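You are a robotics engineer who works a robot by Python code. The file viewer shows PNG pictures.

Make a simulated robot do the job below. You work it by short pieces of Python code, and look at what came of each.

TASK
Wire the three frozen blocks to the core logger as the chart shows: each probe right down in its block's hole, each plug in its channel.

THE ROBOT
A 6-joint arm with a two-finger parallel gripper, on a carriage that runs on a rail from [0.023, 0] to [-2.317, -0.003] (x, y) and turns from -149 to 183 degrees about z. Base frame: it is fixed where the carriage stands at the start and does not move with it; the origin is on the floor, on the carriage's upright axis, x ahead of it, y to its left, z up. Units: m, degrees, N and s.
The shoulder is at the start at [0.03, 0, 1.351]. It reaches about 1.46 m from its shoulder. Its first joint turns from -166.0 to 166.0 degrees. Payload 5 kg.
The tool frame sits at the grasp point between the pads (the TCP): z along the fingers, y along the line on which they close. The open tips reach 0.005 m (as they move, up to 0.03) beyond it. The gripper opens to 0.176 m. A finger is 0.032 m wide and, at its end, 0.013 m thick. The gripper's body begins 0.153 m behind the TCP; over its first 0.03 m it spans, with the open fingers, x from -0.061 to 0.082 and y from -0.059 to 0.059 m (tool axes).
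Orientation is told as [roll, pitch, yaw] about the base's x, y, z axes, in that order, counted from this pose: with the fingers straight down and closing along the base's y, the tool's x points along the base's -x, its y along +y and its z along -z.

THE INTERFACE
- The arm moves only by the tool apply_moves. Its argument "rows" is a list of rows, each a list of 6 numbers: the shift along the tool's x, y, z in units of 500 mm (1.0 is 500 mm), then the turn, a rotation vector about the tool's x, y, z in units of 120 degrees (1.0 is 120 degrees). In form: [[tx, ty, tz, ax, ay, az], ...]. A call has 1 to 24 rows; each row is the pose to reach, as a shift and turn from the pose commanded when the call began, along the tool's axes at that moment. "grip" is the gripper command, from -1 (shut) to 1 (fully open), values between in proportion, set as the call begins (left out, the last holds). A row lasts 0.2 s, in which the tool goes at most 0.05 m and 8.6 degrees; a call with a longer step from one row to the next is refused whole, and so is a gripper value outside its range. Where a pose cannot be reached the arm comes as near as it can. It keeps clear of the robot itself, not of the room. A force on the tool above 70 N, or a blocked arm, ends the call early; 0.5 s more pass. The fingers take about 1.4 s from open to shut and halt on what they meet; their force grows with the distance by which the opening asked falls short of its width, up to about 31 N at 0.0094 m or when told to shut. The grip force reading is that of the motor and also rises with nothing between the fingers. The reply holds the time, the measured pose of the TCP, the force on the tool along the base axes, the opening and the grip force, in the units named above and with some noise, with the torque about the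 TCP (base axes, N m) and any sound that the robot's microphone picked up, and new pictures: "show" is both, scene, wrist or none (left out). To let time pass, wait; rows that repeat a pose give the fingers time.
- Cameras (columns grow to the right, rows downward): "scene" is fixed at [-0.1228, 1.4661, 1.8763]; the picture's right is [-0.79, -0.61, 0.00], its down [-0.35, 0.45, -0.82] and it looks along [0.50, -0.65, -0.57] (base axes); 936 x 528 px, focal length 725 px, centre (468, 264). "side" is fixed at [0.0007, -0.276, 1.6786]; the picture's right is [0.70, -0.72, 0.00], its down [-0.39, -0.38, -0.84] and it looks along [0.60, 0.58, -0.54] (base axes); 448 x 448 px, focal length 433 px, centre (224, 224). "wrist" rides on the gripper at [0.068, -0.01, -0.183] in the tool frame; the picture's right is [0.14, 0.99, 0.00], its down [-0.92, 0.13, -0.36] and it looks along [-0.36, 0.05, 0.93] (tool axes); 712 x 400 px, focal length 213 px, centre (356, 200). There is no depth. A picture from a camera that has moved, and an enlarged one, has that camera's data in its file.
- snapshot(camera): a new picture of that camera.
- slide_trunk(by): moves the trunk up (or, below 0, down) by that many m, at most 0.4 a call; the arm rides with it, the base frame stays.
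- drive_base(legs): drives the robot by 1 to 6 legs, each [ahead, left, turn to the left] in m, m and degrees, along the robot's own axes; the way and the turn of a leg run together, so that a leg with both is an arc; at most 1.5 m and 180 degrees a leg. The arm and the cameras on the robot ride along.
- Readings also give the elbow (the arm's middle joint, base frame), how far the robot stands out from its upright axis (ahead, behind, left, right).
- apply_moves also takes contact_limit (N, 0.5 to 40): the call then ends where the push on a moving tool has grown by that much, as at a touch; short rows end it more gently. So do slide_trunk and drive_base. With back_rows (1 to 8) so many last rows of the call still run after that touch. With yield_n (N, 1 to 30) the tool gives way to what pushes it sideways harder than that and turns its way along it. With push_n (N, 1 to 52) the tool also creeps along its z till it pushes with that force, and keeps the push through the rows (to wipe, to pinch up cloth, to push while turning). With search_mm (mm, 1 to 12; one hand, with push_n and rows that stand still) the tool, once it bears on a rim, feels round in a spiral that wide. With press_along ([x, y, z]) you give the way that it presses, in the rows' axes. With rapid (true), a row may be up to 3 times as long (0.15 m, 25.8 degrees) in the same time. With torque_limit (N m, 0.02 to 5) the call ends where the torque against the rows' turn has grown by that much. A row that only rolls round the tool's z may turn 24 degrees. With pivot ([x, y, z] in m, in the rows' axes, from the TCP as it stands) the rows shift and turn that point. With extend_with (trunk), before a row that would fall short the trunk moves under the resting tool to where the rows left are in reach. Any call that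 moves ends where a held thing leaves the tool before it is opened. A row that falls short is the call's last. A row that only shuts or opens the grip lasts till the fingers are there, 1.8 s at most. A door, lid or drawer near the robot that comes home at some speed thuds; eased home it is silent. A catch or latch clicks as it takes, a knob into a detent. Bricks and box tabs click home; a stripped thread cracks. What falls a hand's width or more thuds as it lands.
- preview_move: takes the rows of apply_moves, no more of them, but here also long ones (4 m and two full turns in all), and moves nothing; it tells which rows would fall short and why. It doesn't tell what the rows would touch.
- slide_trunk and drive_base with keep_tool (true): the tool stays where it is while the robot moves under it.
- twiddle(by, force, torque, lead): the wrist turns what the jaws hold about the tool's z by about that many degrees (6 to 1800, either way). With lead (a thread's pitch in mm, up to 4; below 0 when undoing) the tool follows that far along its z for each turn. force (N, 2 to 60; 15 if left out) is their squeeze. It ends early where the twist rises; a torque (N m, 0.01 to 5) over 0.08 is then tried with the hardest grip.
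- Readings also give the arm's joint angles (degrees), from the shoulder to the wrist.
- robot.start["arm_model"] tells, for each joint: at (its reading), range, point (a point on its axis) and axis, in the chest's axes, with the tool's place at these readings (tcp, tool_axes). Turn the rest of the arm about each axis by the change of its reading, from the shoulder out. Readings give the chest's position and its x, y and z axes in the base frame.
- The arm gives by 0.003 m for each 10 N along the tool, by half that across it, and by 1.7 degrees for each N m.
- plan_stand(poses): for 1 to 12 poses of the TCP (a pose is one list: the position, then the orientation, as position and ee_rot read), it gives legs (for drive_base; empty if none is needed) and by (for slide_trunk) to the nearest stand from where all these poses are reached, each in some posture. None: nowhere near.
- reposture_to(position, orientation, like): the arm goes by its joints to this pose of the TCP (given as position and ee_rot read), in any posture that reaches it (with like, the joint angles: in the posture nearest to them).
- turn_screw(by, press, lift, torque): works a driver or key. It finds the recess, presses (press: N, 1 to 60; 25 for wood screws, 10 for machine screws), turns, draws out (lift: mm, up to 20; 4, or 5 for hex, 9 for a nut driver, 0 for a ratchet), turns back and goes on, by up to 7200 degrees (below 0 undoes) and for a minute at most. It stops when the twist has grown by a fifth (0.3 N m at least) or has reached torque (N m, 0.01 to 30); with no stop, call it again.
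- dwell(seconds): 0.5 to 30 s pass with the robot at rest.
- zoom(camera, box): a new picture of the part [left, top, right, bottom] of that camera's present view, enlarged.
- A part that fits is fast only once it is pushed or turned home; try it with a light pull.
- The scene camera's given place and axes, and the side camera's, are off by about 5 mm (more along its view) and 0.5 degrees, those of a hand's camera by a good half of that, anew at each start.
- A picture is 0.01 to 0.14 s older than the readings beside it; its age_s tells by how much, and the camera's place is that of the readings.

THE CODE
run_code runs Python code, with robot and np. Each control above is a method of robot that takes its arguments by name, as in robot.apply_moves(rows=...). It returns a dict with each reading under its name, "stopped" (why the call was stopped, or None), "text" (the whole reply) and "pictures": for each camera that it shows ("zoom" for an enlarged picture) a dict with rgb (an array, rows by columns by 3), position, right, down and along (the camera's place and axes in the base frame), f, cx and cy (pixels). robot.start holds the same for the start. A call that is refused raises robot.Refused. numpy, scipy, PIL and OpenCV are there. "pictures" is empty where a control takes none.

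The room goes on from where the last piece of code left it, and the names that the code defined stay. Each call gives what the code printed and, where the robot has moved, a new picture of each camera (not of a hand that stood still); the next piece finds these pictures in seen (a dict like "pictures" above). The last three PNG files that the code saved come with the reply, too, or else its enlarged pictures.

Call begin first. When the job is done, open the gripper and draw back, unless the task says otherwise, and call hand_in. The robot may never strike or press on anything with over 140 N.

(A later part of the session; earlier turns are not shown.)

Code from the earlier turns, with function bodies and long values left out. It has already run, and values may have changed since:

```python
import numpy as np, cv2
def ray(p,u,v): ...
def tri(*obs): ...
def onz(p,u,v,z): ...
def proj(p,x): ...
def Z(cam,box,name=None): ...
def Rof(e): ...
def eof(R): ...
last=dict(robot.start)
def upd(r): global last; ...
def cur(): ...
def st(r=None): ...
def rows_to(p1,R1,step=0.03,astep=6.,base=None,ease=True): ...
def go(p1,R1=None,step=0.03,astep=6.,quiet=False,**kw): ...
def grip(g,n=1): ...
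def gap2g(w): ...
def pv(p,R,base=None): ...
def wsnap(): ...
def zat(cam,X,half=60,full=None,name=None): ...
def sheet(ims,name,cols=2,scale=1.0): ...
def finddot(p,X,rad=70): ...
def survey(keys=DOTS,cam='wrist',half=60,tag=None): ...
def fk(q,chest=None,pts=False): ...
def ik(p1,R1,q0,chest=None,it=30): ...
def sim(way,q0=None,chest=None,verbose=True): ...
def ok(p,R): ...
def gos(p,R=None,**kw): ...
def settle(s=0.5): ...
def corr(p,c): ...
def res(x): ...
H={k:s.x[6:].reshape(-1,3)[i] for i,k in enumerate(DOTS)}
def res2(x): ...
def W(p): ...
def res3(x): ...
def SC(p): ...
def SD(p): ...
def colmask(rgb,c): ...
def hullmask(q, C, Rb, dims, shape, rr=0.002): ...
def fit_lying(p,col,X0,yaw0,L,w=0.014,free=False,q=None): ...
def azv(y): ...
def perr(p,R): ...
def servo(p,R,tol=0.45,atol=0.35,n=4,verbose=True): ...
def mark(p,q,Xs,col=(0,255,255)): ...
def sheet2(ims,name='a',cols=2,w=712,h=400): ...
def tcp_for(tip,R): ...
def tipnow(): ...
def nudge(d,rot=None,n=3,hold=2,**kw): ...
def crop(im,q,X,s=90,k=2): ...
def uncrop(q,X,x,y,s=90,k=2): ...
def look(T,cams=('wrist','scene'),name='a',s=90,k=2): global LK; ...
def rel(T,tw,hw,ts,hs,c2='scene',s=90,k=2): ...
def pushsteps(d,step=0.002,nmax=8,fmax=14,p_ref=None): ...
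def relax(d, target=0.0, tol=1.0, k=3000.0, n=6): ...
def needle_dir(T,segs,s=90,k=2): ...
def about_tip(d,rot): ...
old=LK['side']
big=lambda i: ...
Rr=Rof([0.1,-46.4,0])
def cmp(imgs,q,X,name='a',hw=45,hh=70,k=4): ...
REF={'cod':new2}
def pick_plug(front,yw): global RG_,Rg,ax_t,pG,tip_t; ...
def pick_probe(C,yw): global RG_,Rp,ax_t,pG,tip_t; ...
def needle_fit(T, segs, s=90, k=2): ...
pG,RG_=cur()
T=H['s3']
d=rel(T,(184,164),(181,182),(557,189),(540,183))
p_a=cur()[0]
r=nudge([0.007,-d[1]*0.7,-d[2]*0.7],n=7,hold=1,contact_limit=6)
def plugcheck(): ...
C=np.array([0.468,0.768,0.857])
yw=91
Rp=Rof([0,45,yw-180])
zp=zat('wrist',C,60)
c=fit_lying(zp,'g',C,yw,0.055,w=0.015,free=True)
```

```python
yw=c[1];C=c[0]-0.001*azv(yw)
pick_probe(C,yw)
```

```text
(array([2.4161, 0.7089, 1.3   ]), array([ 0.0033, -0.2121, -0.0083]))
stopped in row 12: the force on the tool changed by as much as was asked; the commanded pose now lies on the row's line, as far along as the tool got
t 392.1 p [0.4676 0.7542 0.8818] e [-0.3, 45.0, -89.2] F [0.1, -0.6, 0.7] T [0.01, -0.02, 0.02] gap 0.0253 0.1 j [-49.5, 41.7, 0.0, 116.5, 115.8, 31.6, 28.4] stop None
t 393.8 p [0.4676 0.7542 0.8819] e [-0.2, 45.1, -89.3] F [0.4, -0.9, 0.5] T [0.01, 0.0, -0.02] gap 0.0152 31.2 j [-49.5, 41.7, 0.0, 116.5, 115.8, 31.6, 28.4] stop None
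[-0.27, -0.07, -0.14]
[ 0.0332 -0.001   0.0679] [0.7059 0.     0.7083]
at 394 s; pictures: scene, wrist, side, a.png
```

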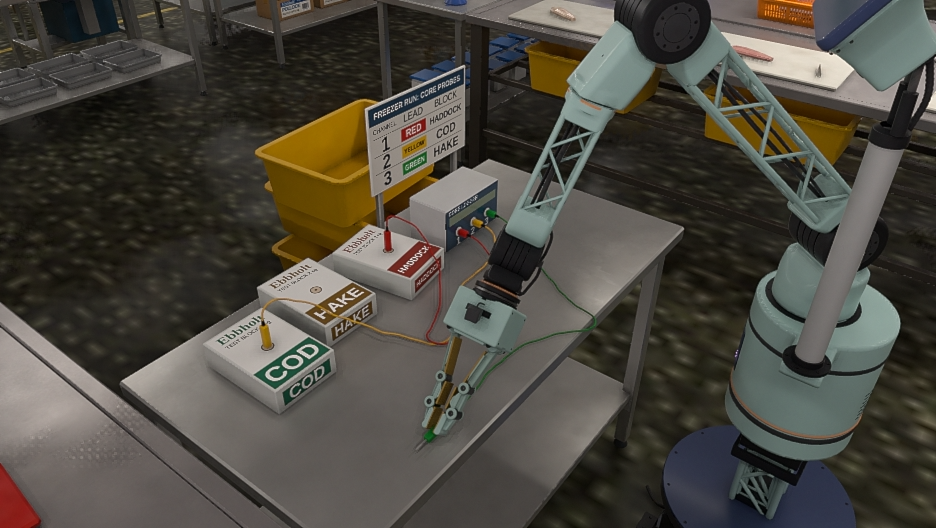

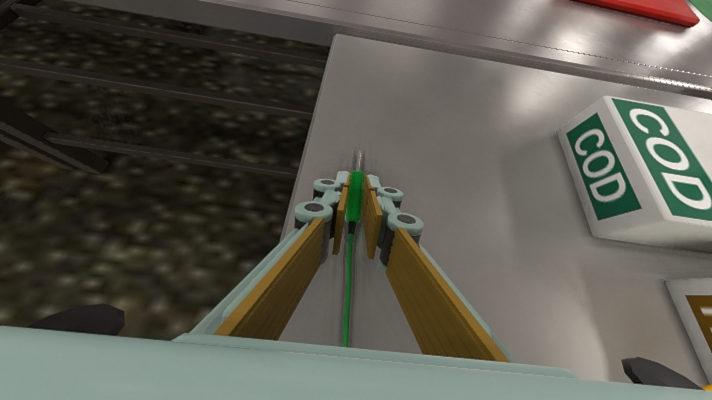

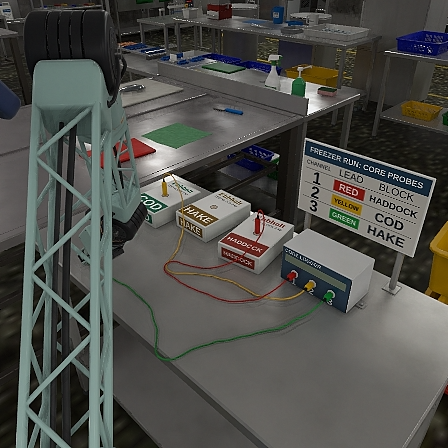

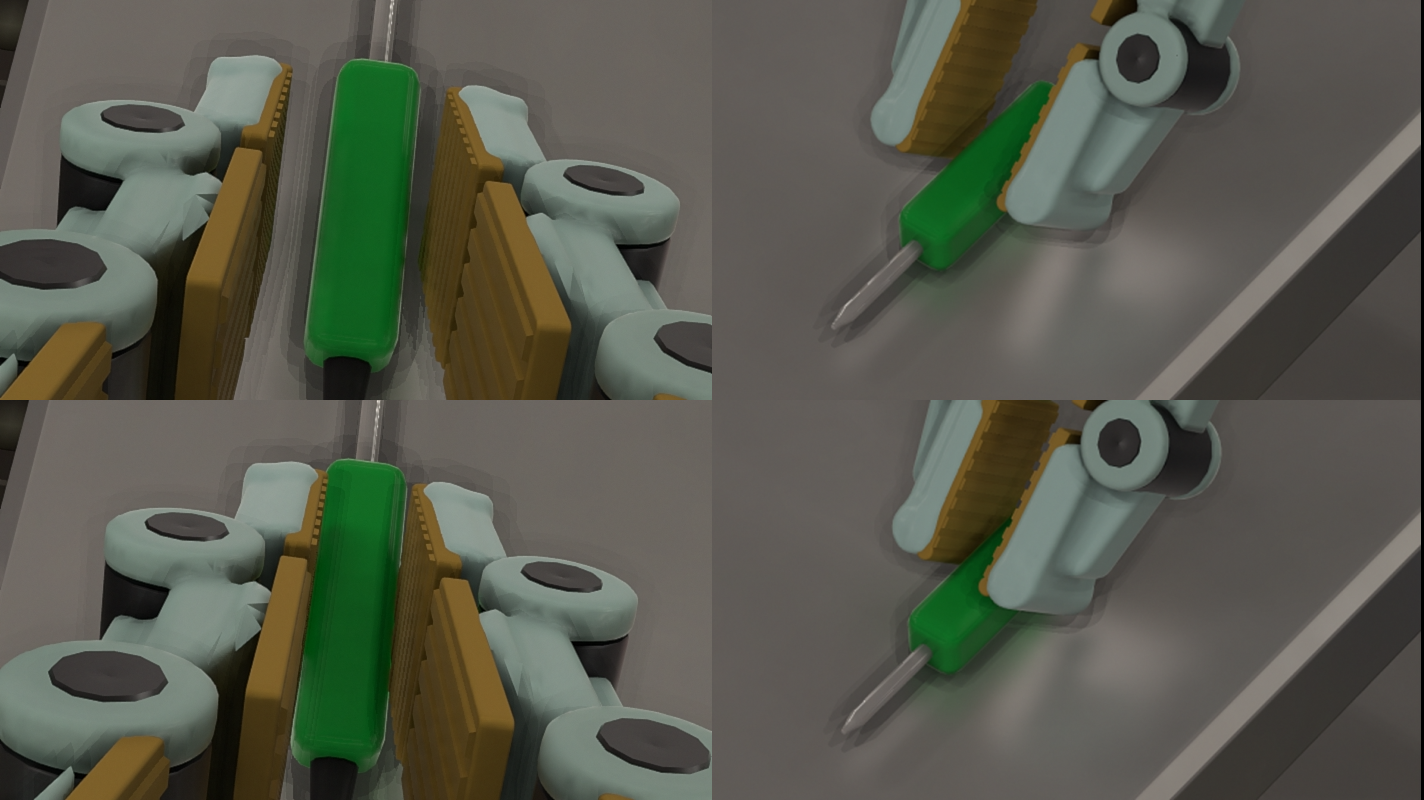

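```python
T=H['hake'];Ri=Rof([0,-46,0])
gos(pG+[0,0,0.03],Rp,step=0.008)
gos(pG+[0.03,-0.01,0.14],Rp,step=0.015)
gos([0.58,0.71,1.06],[0,0,-50],step=0.012,astep=3)
gos([0.68,0.67,1.07],Ri,step=0.012,astep=3)
gos([0.80,0.65,1.05],Ri,step=0.012,astep=3)
z2=Z('scene',[250,180,620,420]);z3=Z('side',[110,150,340,380])
sheet2([z2,z3])
```

```text
t 395.1 p [0.4679 0.7543 0.9131] e [-0.3, 44.8, -89.1] F [0.3, 0.4, 0.5] T [0.0, -0.01, 0.03] gap 0.0152 30.6 j [-49.5, 39.2, 0.0, 116.2, 111.5, 30.4, 33.5] stop None
t 397.1 p [0.4968 0.744  1.0208] e [0.2, 45.2, -88.8] F [0.1, -0.1, -0.2] T [-0.03, -0.02, 0.02] gap 0.0152 30.8 j [-47.2, 31.8, 0.0, 112.3, 90.4, 29.3, 55.4] stop None
t 401.6 p [0.5801 0.71   1.0602] e [0.1, 0.0, -50.0] F [-0.4, -0.5, -0.2] T [0.0, -0.03, 0.0] gap 0.0148 30.7 j [-52.2, 40.0, 0.0, 74.9, 0.0, 65.0, 102.2] stop None
t 406.8 p [0.6809 0.6693 1.0706] e [-0.1, -46.1, 0.3] F [-0.1, -0.1, -0.7] T [-0.01, -0.04, 0.01] gap 0.0155 30.3 j [-58.5, 35.1, 0.0, 97.8, -67.7, 41.6, 109.7] stop None
t 409.5 p [0.7991 0.6496 1.051 ] e [0.1, -46.1, -0.2] F [-0.4, -0.2, 0.4] T [0.05, 0.0, 0.0] gap 0.0155 30.1 j [-50.8, 39.8, 0.0, 90.8, -67.6, 37.1, 103.1] stop None
at 409 s; pictures: scene, wrist, side, a.png
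```

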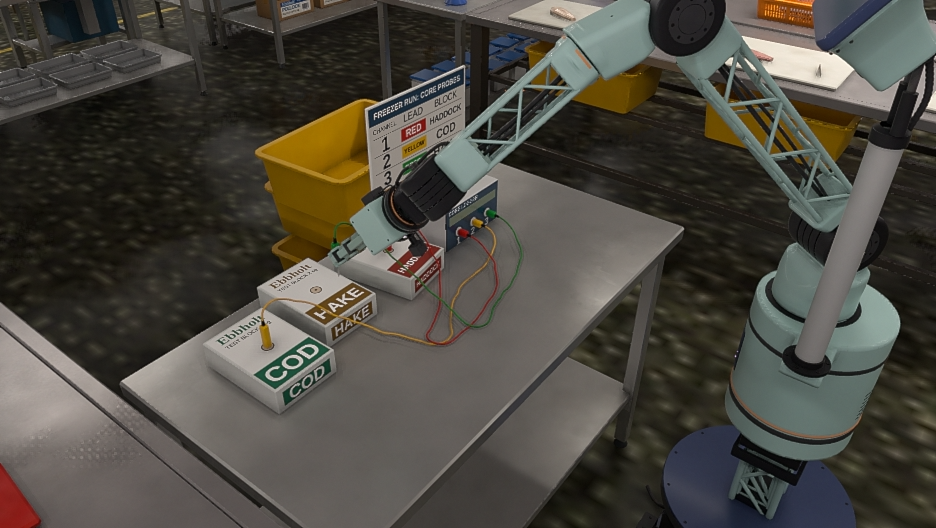

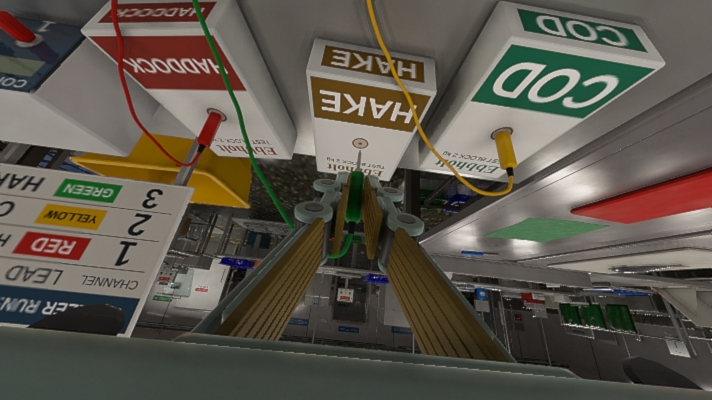

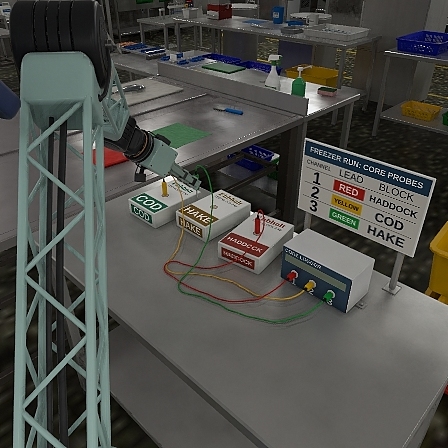

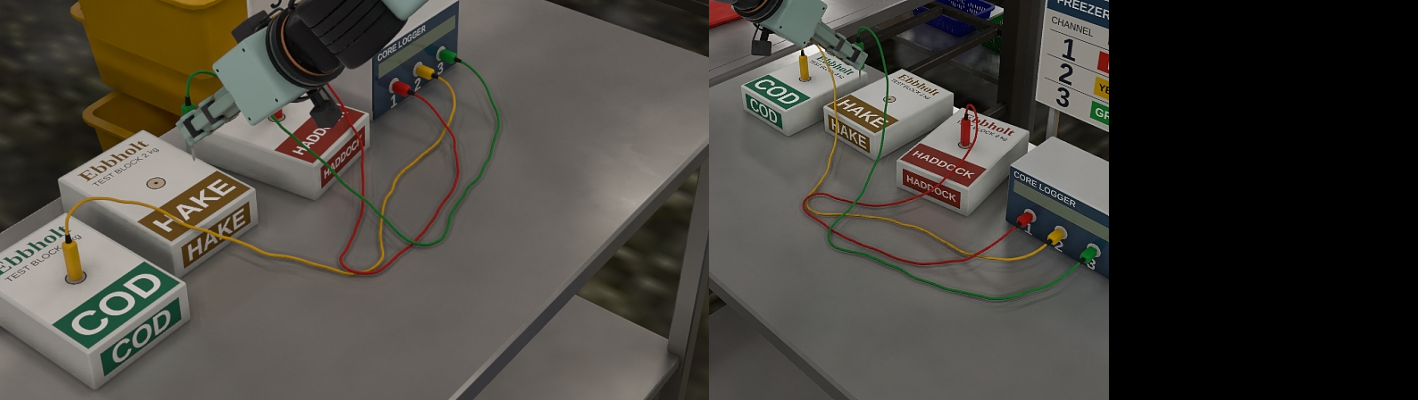

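```python
gos(tcp_for(T+[0,0,0.045],Ri),Ri,step=0.01)
gos(tcp_for(T+[0,0,0.008],Ri),Ri,step=0.006);settle();print((tipnow()-T)*1000)
look(T,('wrist','scene','side'))
```

```text
t 411.6 p [0.8734 0.6533 1.0261] e [-0.1, -46.0, -0.1] F [0.5, 0.0, 0.2] T [0.02, -0.01, -0.01] gap 0.0155 30.9 j [-47.2, 45.0, 0.0, 82.9, -64.9, 35.9, 97.0] stop None
t 413.3 p [0.8744 0.6504 0.9896] e [-0.2, -46.1, 0.0] F [0.2, 0.8, 0.6] T [-0.01, 0.0, 0.01] gap 0.0155 31.1 j [-47.2, 46.8, 0.0, 84.2, -69.0, 34.7, 101.9] stop None
[ 0.8402 -2.0957  8.2258]
at 414 s; pictures: scene, wrist, side, a.png
```

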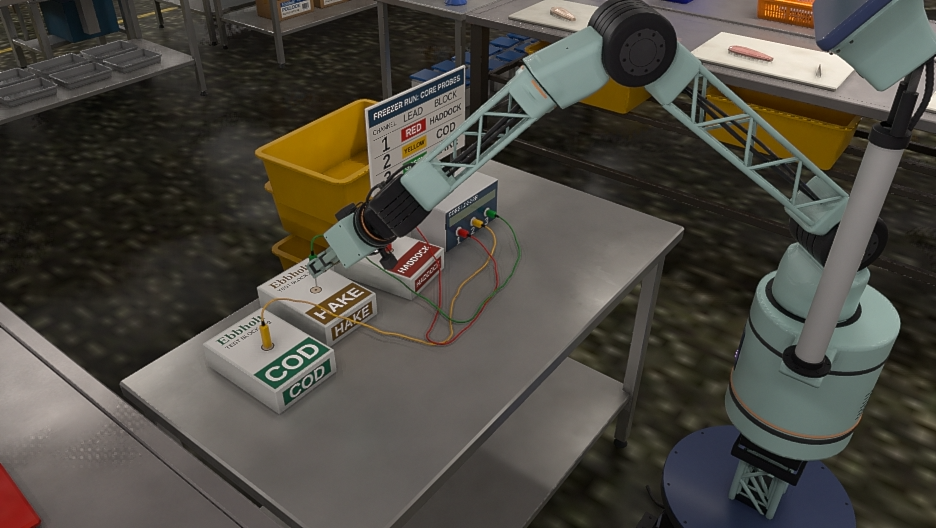

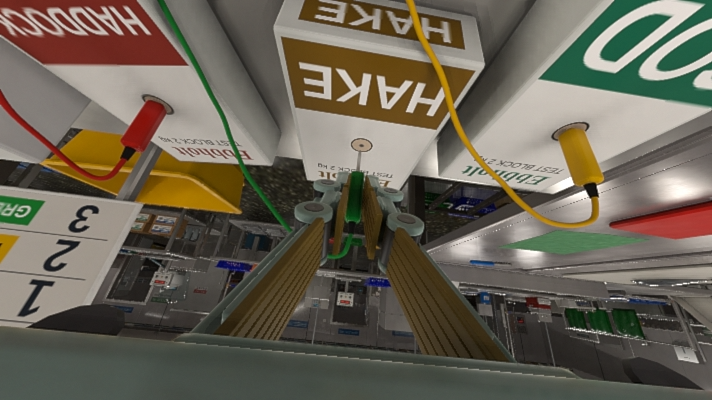

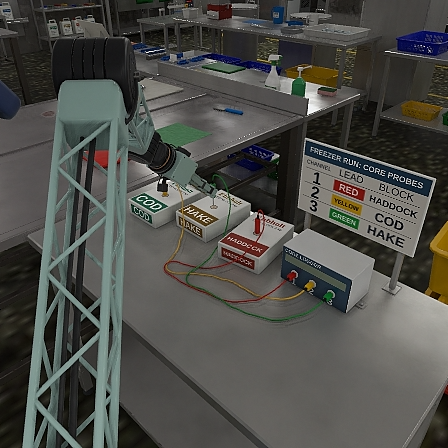

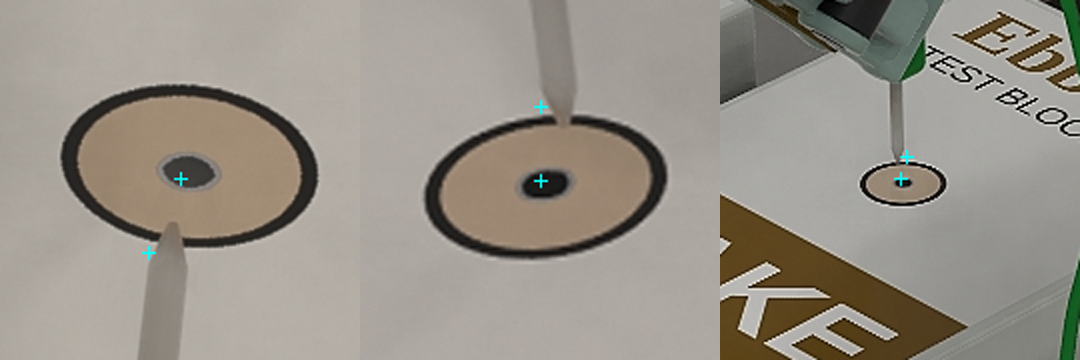

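```python
d=rel(T,(172,222),(189,172),(564,128),(546,184))
x=needle_fit(T,dict(wrist=((159,358),(172,222),(189,172)),scene=((547,2),(564,128),(546,184)),side=((895,83),(898,162),(903,183))))
nudge([-(x[0]+d[0])/2,-(x[1]+d[1])/2,-(d[2]-0.003)]);settle()
look(T,('wrist','scene','side'))
```

```text
tip-hole [-2.7008 -1.2294  7.9326] [0.0002, 0.0002] [0.0002, 0.0002]
axis at hole level mm [-2.7774 -1.2286] at 6mm [-2.8651 -1.1782] top leans deg [-0.8378  0.4811] res [ 0.0791 -0.0285 -0.0545  0.0196 -0.0525  0.0189]
at 415 s; pictures: scene, wrist, side, a.png
```

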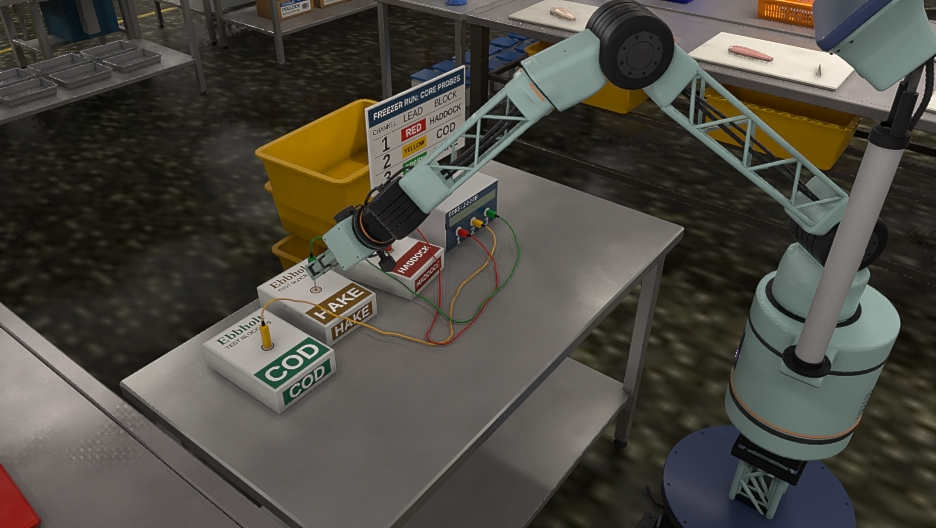

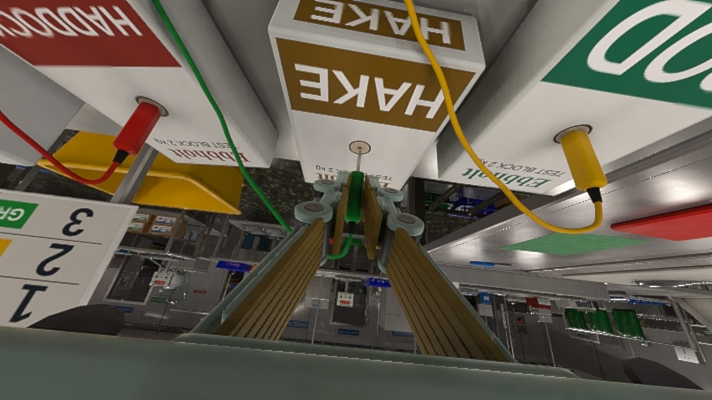

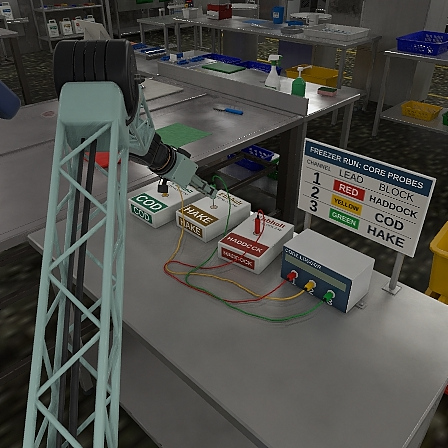

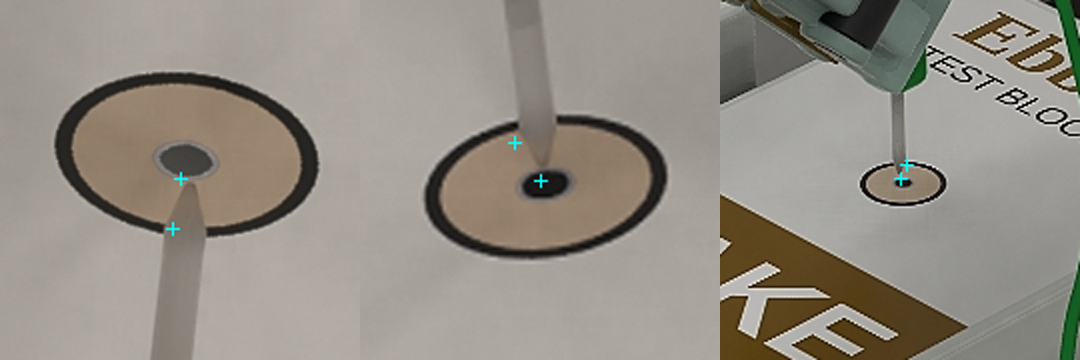

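```python
x=needle_fit(T,dict(wrist=((173,358),(190,182),(186,160)),scene=((521,2),(543,165),(546,184)),side=((897,95),(900,172),(903,183))))
nudge([-x[0]*0.9,-x[1]*0.9,0],n=1,hold=1)
p_a=cur()[0]
r=nudge([0,0,-0.014],n=12,hold=1,contact_limit=5);settle();print(r['stopped'],(cur()[0]-p_a)*1000,last['mean force'])
if not r['stopped']:
    pushsteps([0,0,-1],step=0.003,nmax=4,fmax=8,p_ref=p_a)
    pushsteps([0,0,-1],step=0.002,nmax=12,fmax=16,p_ref=p_a)
look(T,('wrist','scene','side'));bot=LK['side']
```

```text
axis at hole level mm [-0.5662  0.524 ] at 6mm [-0.6624  0.5696] top leans deg [-0.9192  0.4352] res [-0.0463 -0.1343  0.0319  0.0925  0.0307  0.0891]
None [ -1.8   0.1 -14.7] [0.19, -0.31, 0.49]
0 15.3 [ 0.39 -0.4   3.37] [-0.03, -0.08, 0.02] 0.0148 [] None
1 20.6 [ 0.84 -0.05  1.59] [0.02, -0.1, -0.05] 0.0148 [] None
2 21.5 [ 0.24 -0.34  3.67] [-0.02, -0.11, 0.0] 0.0148 [] None
3 22.5 [-0.29 -0.01  7.83] [0.03, -0.16, 0.05] 0.0148 [] None
0 23.7 [ 0.89 -0.88  9.67] [-0.04, -0.17, -0.03] 0.0148 [] None
1 25.7 [0.42 0.16 8.36] [-0.03, -0.17, 0.01] 0.0148 [] None
2 29.2 [ 1.16 -1.02  8.43] [-0.02, -0.23, -0.03] 0.0148 [] None
3 30.7 [ 1.24 -0.83  8.37] [-0.05, -0.17, 0.0] 0.0148 [] None
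4 31.4 [ 0.73 -1.45  8.21] [-0.05, -0.18, -0.03] 0.0148 [] None
5 34.3 [ 0.67 -1.43  8.22] [-0.04, -0.15, -0.03] 0.0148 ['heard: snap'] None
6 34.3 [ 0.51 -1.48 11.76] [-0.03, -0.19, -0.02] 0.0148 [] None
7 34.4 [ 0.03 -0.43 15.91] [-0.07, -0.22, -0.05] 0.0148 [] None
8 34.5 [ 0.65 -0.73 19.99] [-0.05, -0.25, -0.03] 0.0148 [] None
at 434 s; pictures: scene, wrist, side, a.png
```

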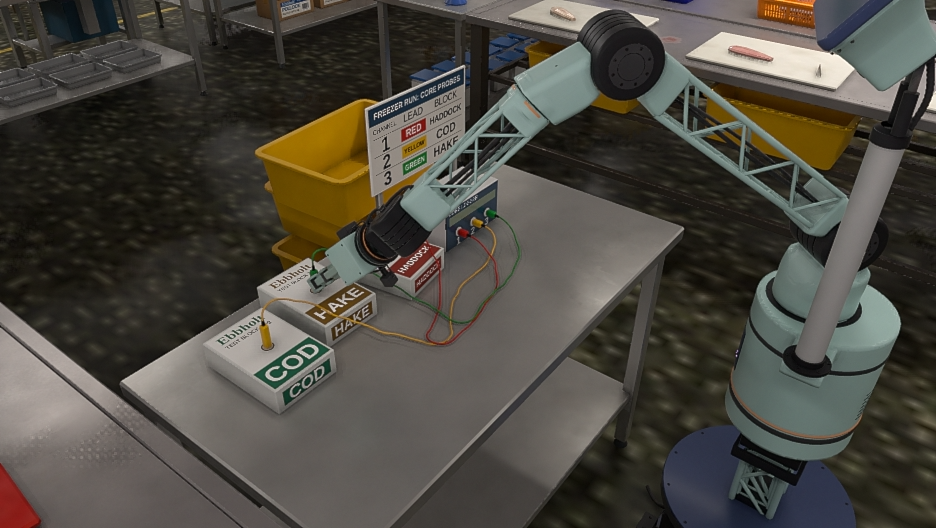

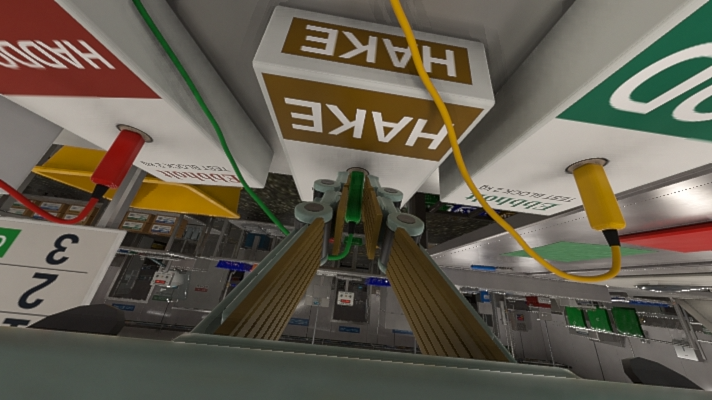

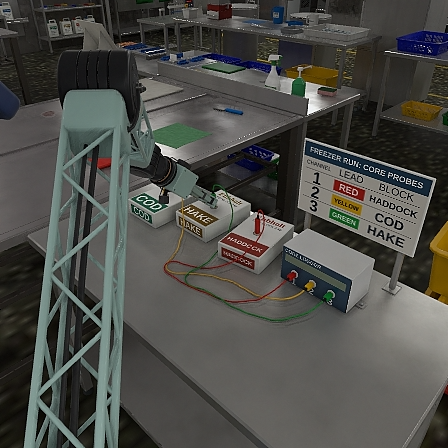

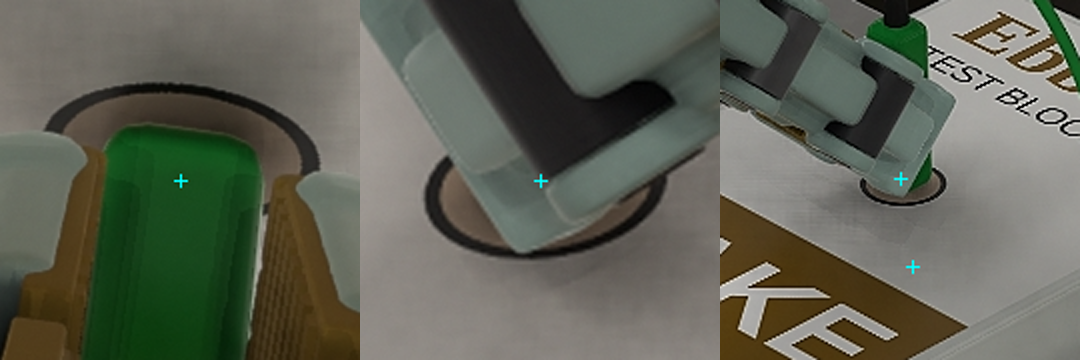

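```python
relax([0,0,-1],4.0,tol=1.5,k=2500)
grip(gap2g(0.03));settle();st()
gos(cur()[0]+[-0.06,0,0.04],step=0.008)
gos(cur()[0]+[-0.05,0,0.08],step=0.015)
new2=zat('side',T,38);cmp([bot,new2],bot,T+[0,0,0.035],hw=55,hh=85,k=3);REF['hake']=new2
n=zat('side',H['cod'],38);cmp([old,REF['cod'],n],old,H['cod']+[0,0,0.035],name='b',k=3)
```

```text
relax 4 [ 0.83 -0.73  3.63] [0.8776 0.652  0.95  ]
t 440.6 p [0.8776 0.6519 0.95  ] e [0.1, -46.4, 0.0] F [-0.2, 0.6, -0.7] T [0.01, -0.02, 0.0] gap 0.0301 0.0 j [-47.1, 49.1, 0.0, 84.8, -73.5, 33.6, 107.1] stop None
t 443.1 p [0.8188 0.652  0.9885] e [-0.3, -45.9, 0.2] F [0.0, 0.1, -0.5] T [0.0, 0.03, 0.02] gap 0.0301 0.0 j [-50.0, 44.2, 0.0, 90.3, -72.6, 35.4, 108.5] stop None
t 444.9 p [0.7663 0.6512 1.0685] e [-0.3, -45.8, 0.3] F [-0.3, 0.1, -0.1] T [0.0, -0.01, 0.01] gap 0.0301 0.0 j [-52.7, 37.7, 0.0, 92.4, -66.2, 38.9, 102.8] stop None
at 445 s; pictures: scene, wrist, side, a.png, b.png
```

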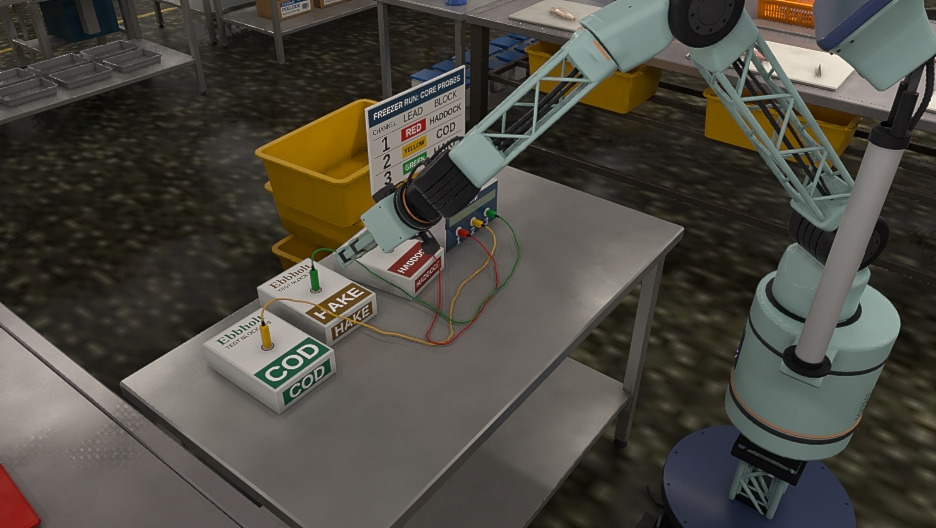

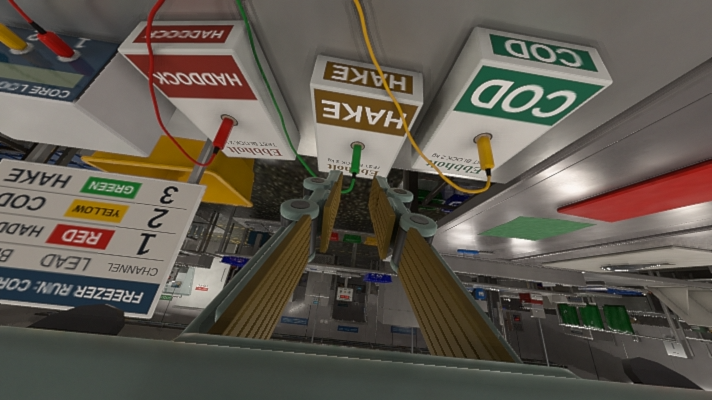

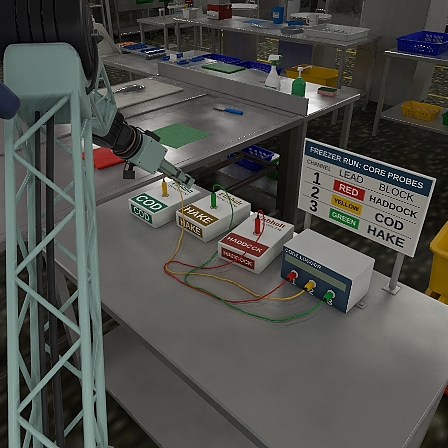

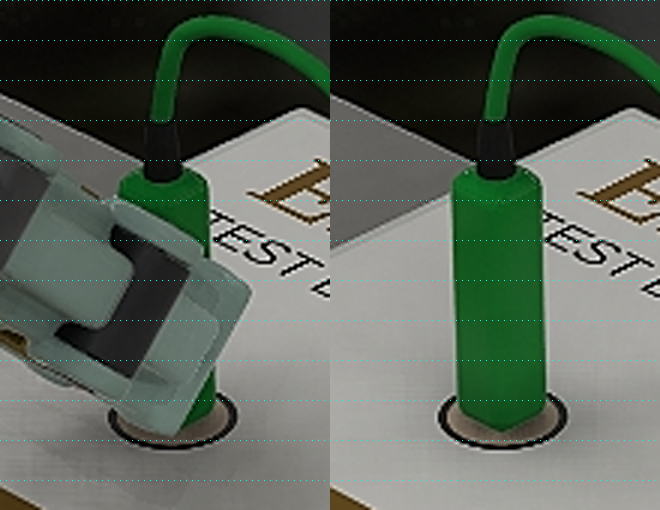

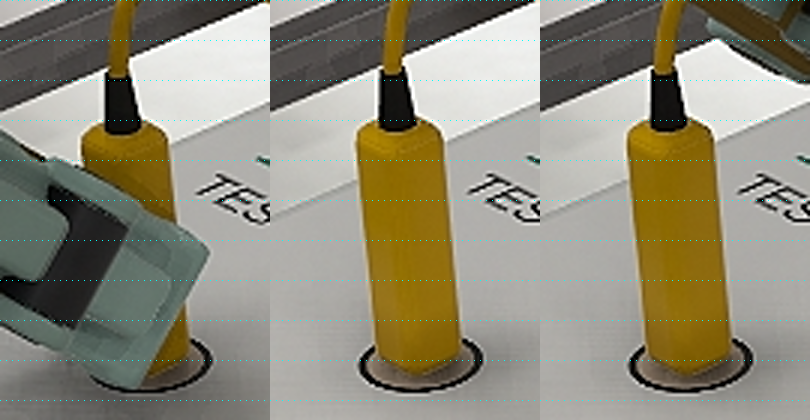

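```python
sim([([0.66,0.65,1.06],[0,-70,0]),([0.66,0.65,0.97],[0,-70,0])])
gos([0.66,0.65,1.06],[0,-70,0],astep=4)
gos([0.66,0.65,0.97],[0,-70,0],step=0.015,contact_limit=5);settle()
full=wsnap();print(W(full)['position']);ims=[]
for k in['had','hake','cod']:
    X=H[k]+[0,0,0.005];z=zat('wrist',X,60,full);q=W(z);ims.append(crop(z['rgb'],q,X,s=75,k=3)[::-1,::-1])
sheet(ims,'a',cols=3)
```

```text
[0.66 0.65 1.06] [  0. -70.   0.] q [ -64.   39.  110. -102.   60.  148.] minwrist 40 margin 24 err 0.0
[0.66 0.65 0.97] [  0. -70.   0.] q [ -64.   46.  111. -106.   62.  157.] minwrist 60 margin 15 err 0.0
t 446.8 p [0.6603 0.6519 1.0586] e [0.4, -70.0, -0.2] F [0.3, -0.7, 0.6] T [-0.03, 0.03, 0.05] gap 0.0301 0.0 j [-63.9, 39.3, 0.0, 110.3, -102.5, 59.6, 148.5] stop None
t 450.7 p [0.6609 0.6486 0.9709] e [0.1, -70.1, -0.1] F [-0.8, -0.3, -0.1] T [0.03, -0.01, 0.03] gap 0.0301 0.1 j [-63.9, 46.0, 0.0, 111.1, -106.4, 61.6, 156.7] stop None
[0.4715 0.6393 0.9673]
at 451 s; pictures: scene, wrist, side, a.png
```

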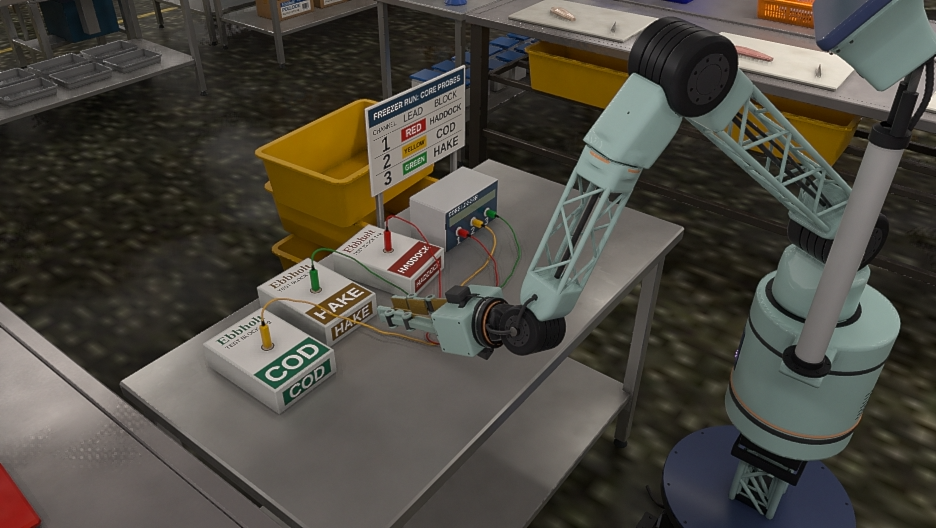

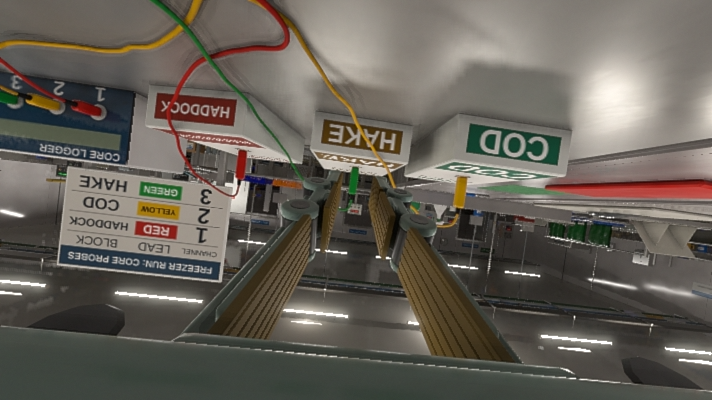

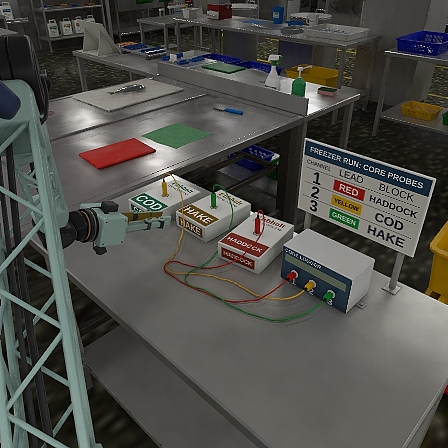

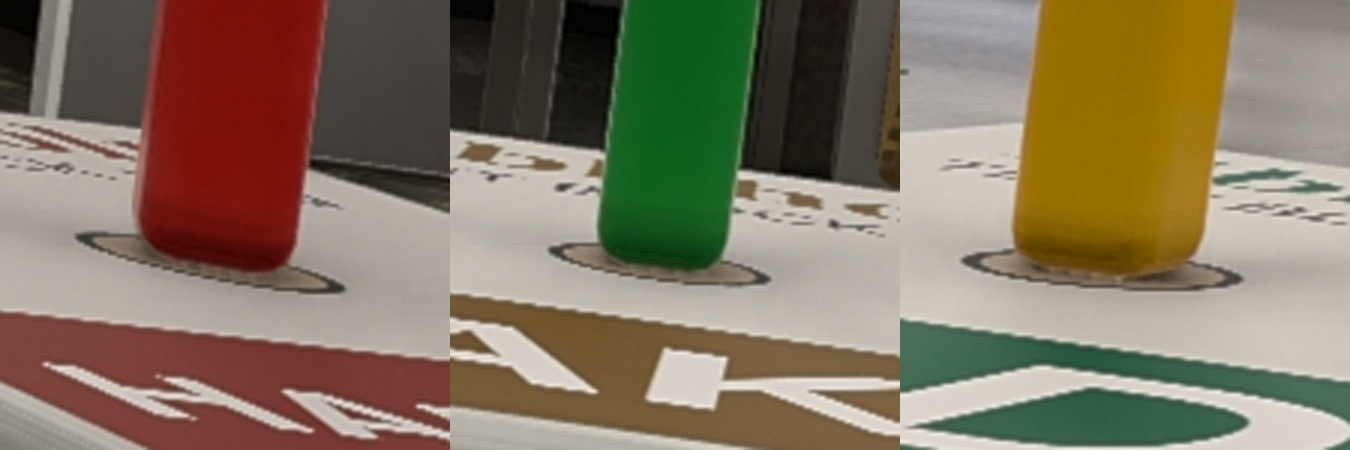

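```python
T=H['cod']
gos([0.66,0.65,1.06],[0,-70,0],step=0.015)
gos([0.69,0.838,1.05],Rr,step=0.02,astep=3)
pr=np.array([0.8127,0.8384,0.9505])
gos(pr+[-0.06,0,0.03],Rr,step=0.015)
gos(pr+[-0.03,0,0.012],Rr,step=0.008)
gos(pr,Rr,step=0.004,contact_limit=4);settle();st()
z1=zat('wrist',T+[0,0,0.02],60);z3=zat('side',T+[0,0,0.03],38);sheet2([z1,z3])
```

```text
t 452.9 p [0.6598 0.6493 1.0608] e [0.2, -69.7, 0.0] F [-0.7, -0.2, 0.1] T [-0.02, -0.02, -0.01] gap 0.0301 0.1 j [-63.9, 39.1, 0.0, 110.3, -102.0, 59.4, 148.0] stop None
t 455.3 p [0.6915 0.8383 1.0496] e [-0.2, -46.5, -0.5] F [0.3, 0.5, -0.6] T [0.02, -0.01, 0.03] gap 0.0301 0.0 j [-63.4, 48.3, 0.0, 72.8, -56.8, 51.3, 98.4] stop None
t 457.1 p [0.7528 0.8394 0.9811] e [0.1, -46.5, 0.0] F [-0.9, 0.4, 0.0] T [0.01, 0.05, -0.01] gap 0.0299 0.0 j [-60.2, 53.8, 0.0, 69.6, -59.2, 47.2, 99.0] stop None
t 458.5 p [0.782  0.8378 0.962 ] e [0.1, -46.5, 0.4] F [-0.3, 0.9, 0.1] T [0.04, -0.03, -0.02] gap 0.0301 0.0 j [-58.6, 55.7, 0.0, 67.4, -59.2, 45.8, 97.4] stop None
t 460.7 p [0.8136 0.8391 0.9514] e [0.0, -46.4, -0.1] F [0.9, -0.1, -0.7] T [0.01, -0.03, -0.02] gap 0.0301 0.1 j [-57.1, 58.1, 0.0, 63.3, -57.7, 46.1, 94.7] stop None
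t 461.2 p [0.8145 0.8385 0.9507] e [0.0, -46.5, -0.1] F [0.5, -0.7, 0.2] T [0.07, 0.01, 0.0] gap 0.0301 0.0 j [-57.1, 58.1, 0.0, 63.5, -57.9, 46.0, 94.9] stop None
at 461 s; pictures: scene, wrist, side, a.png
```

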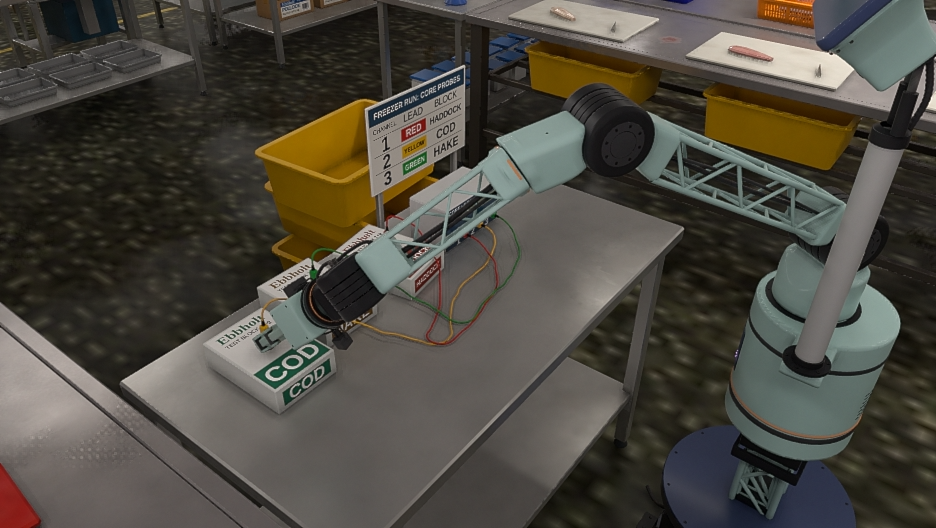

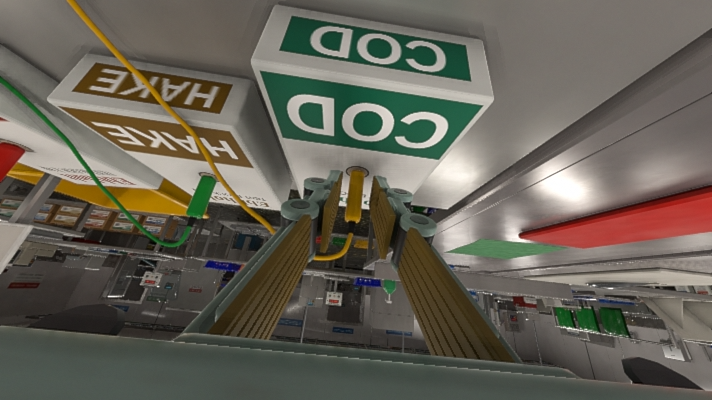

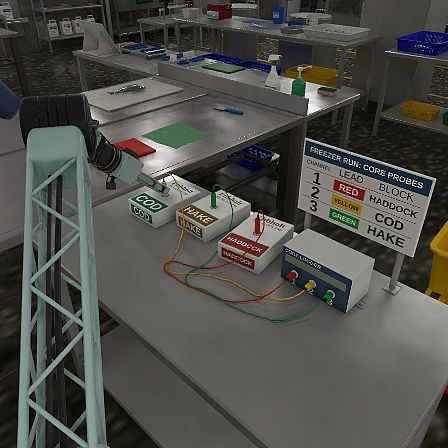

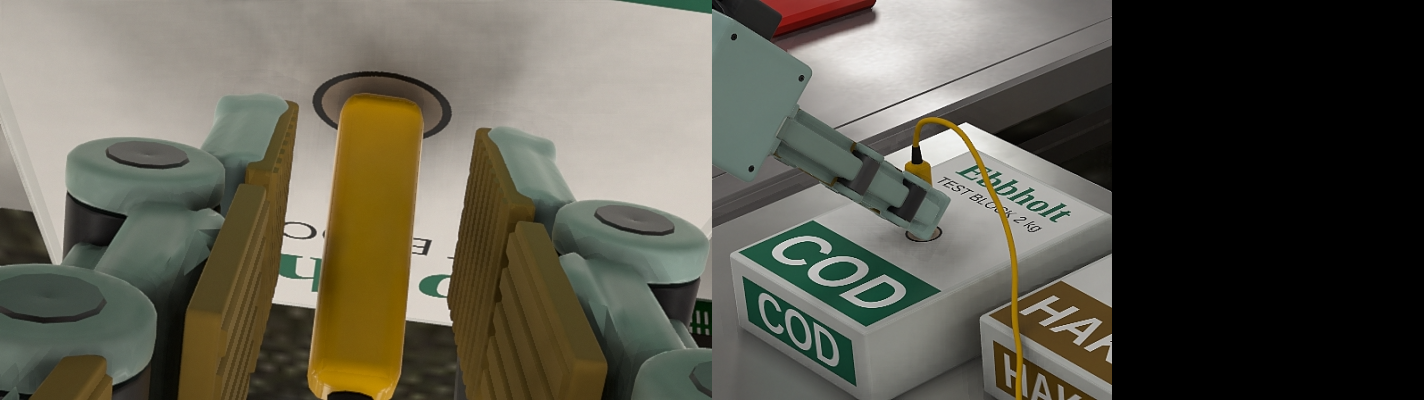

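```python
grip(-1);settle();print(last['mean force'],last['finger_gap'])
p_a=cur()[0]
pushsteps([0,0,1],step=0.002,nmax=7,fmax=5,p_ref=p_a)
print('down')
pushsteps([0,0,-1],step=0.002,nmax=16,fmax=17,p_ref=p_a)
bot=zat('side',T,38)
```

```text
[-0.5, 0.82, 0.05] 0.0148
0 0.1 [-0.45 -0.08 -4.67] [0.03, 0.16, -0.02] 0.0148 [] None
1 0.7 [-1.2  -1.58 -7.95] [-0.06, 0.17, -0.03] 0.0148 [] None
down
0 -0.7 [-1.53 -0.9  -2.5 ] [0.03, -0.01, -0.01] 0.0148 [] None
1 -0.6 [-1.08 -0.29  3.15] [0.05, -0.16, 0.02] 0.0148 [] None
2 -0.4 [-1.5  -1.67  5.86] [-0.03, 0.04, -0.03] 0.0148 [] None
3 -0.3 [-1.78 -2.01  6.34] [-0.11, 0.09, -0.05] 0.0148 [] None
4 -0.1 [-2.49 -1.15 10.62] [-0.04, -0.04, -0.04] 0.0148 [] None
5 0.0 [-1.99 -2.86 14.26] [-0.08, -0.16, -0.08] 0.0148 [] None
6 -0.8 [ 0.51 -1.12 18.07] [0.0, -0.3, -0.03] 0.0148 [] None
at 473 s; pictures: scene, wrist, side, 882_zoom.png
```

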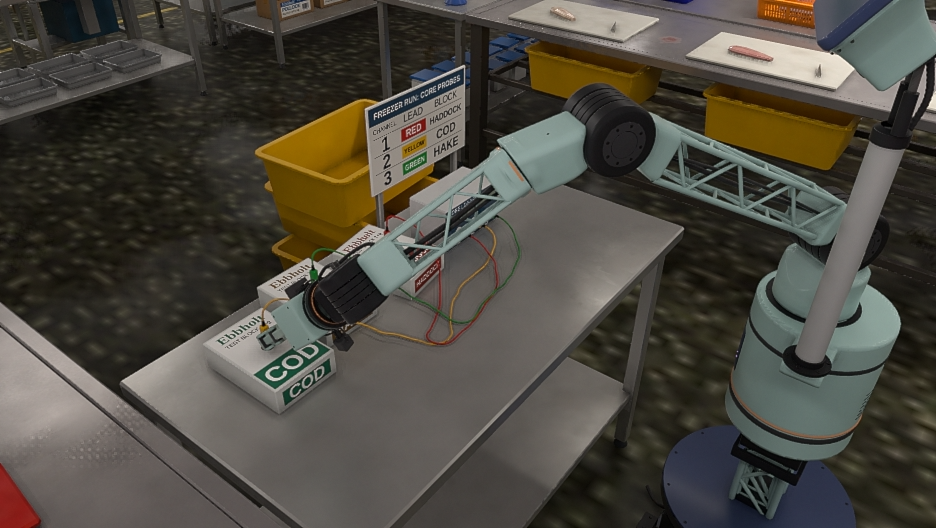

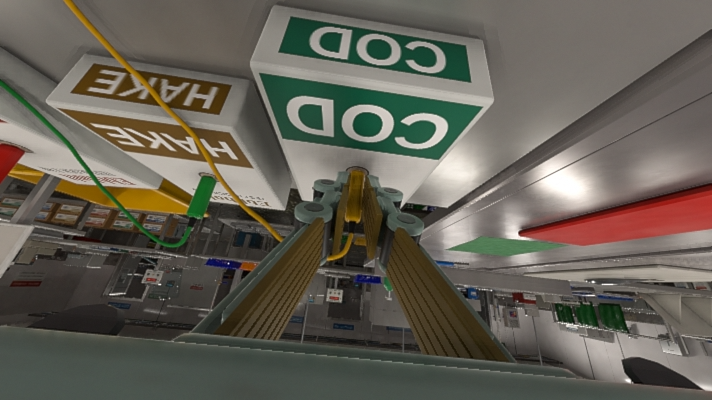

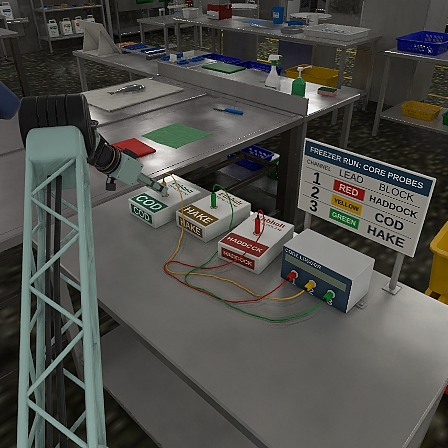

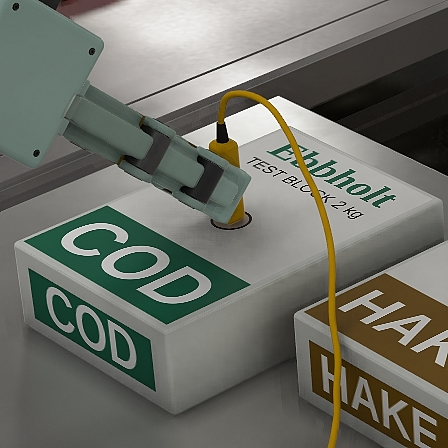

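```python
relax([0,0,-1],4.5,tol=1.5,k=2500)
grip(gap2g(0.03));settle();st()
gos(cur()[0]+[-0.06,0,0.03],step=0.008)
gos(cur()[0]+[-0.06,0,0.08],step=0.015)
n=zat('side',T,38);cmp([old,REF['cod'],bot,n],old,T+[0,0,0.035],k=4)
```

```text
relax 3 [-1.18 -1.93  5.05] [0.8135 0.8384 0.9516]
t 478.2 p [0.8136 0.8382 0.9518] e [0.3, -46.4, -0.2] F [0.0, -0.4, 0.7] T [-0.04, -0.02, -0.02] gap 0.0301 0.0 j [-57.1, 58.0, 0.0, 63.5, -57.8, 45.8, 94.9] stop None
t 480.5 p [0.7541 0.8393 0.9773] e [0.4, -46.4, -0.2] F [0.8, 0.0, -0.8] T [-0.01, 0.0, 0.01] gap 0.0301 0.1 j [-60.0, 53.8, 0.0, 69.8, -59.2, 46.8, 99.1] stop None
t 482.4 p [0.6948 0.8394 1.056 ] e [0.4, -46.4, -0.2] F [0.2, -0.4, -0.4] T [0.02, 0.01, 0.0] gap 0.0301 0.1 j [-63.2, 47.7, 0.0, 72.9, -56.5, 50.7, 97.6] stop None
at 482 s; pictures: scene, wrist, side, a.png
```

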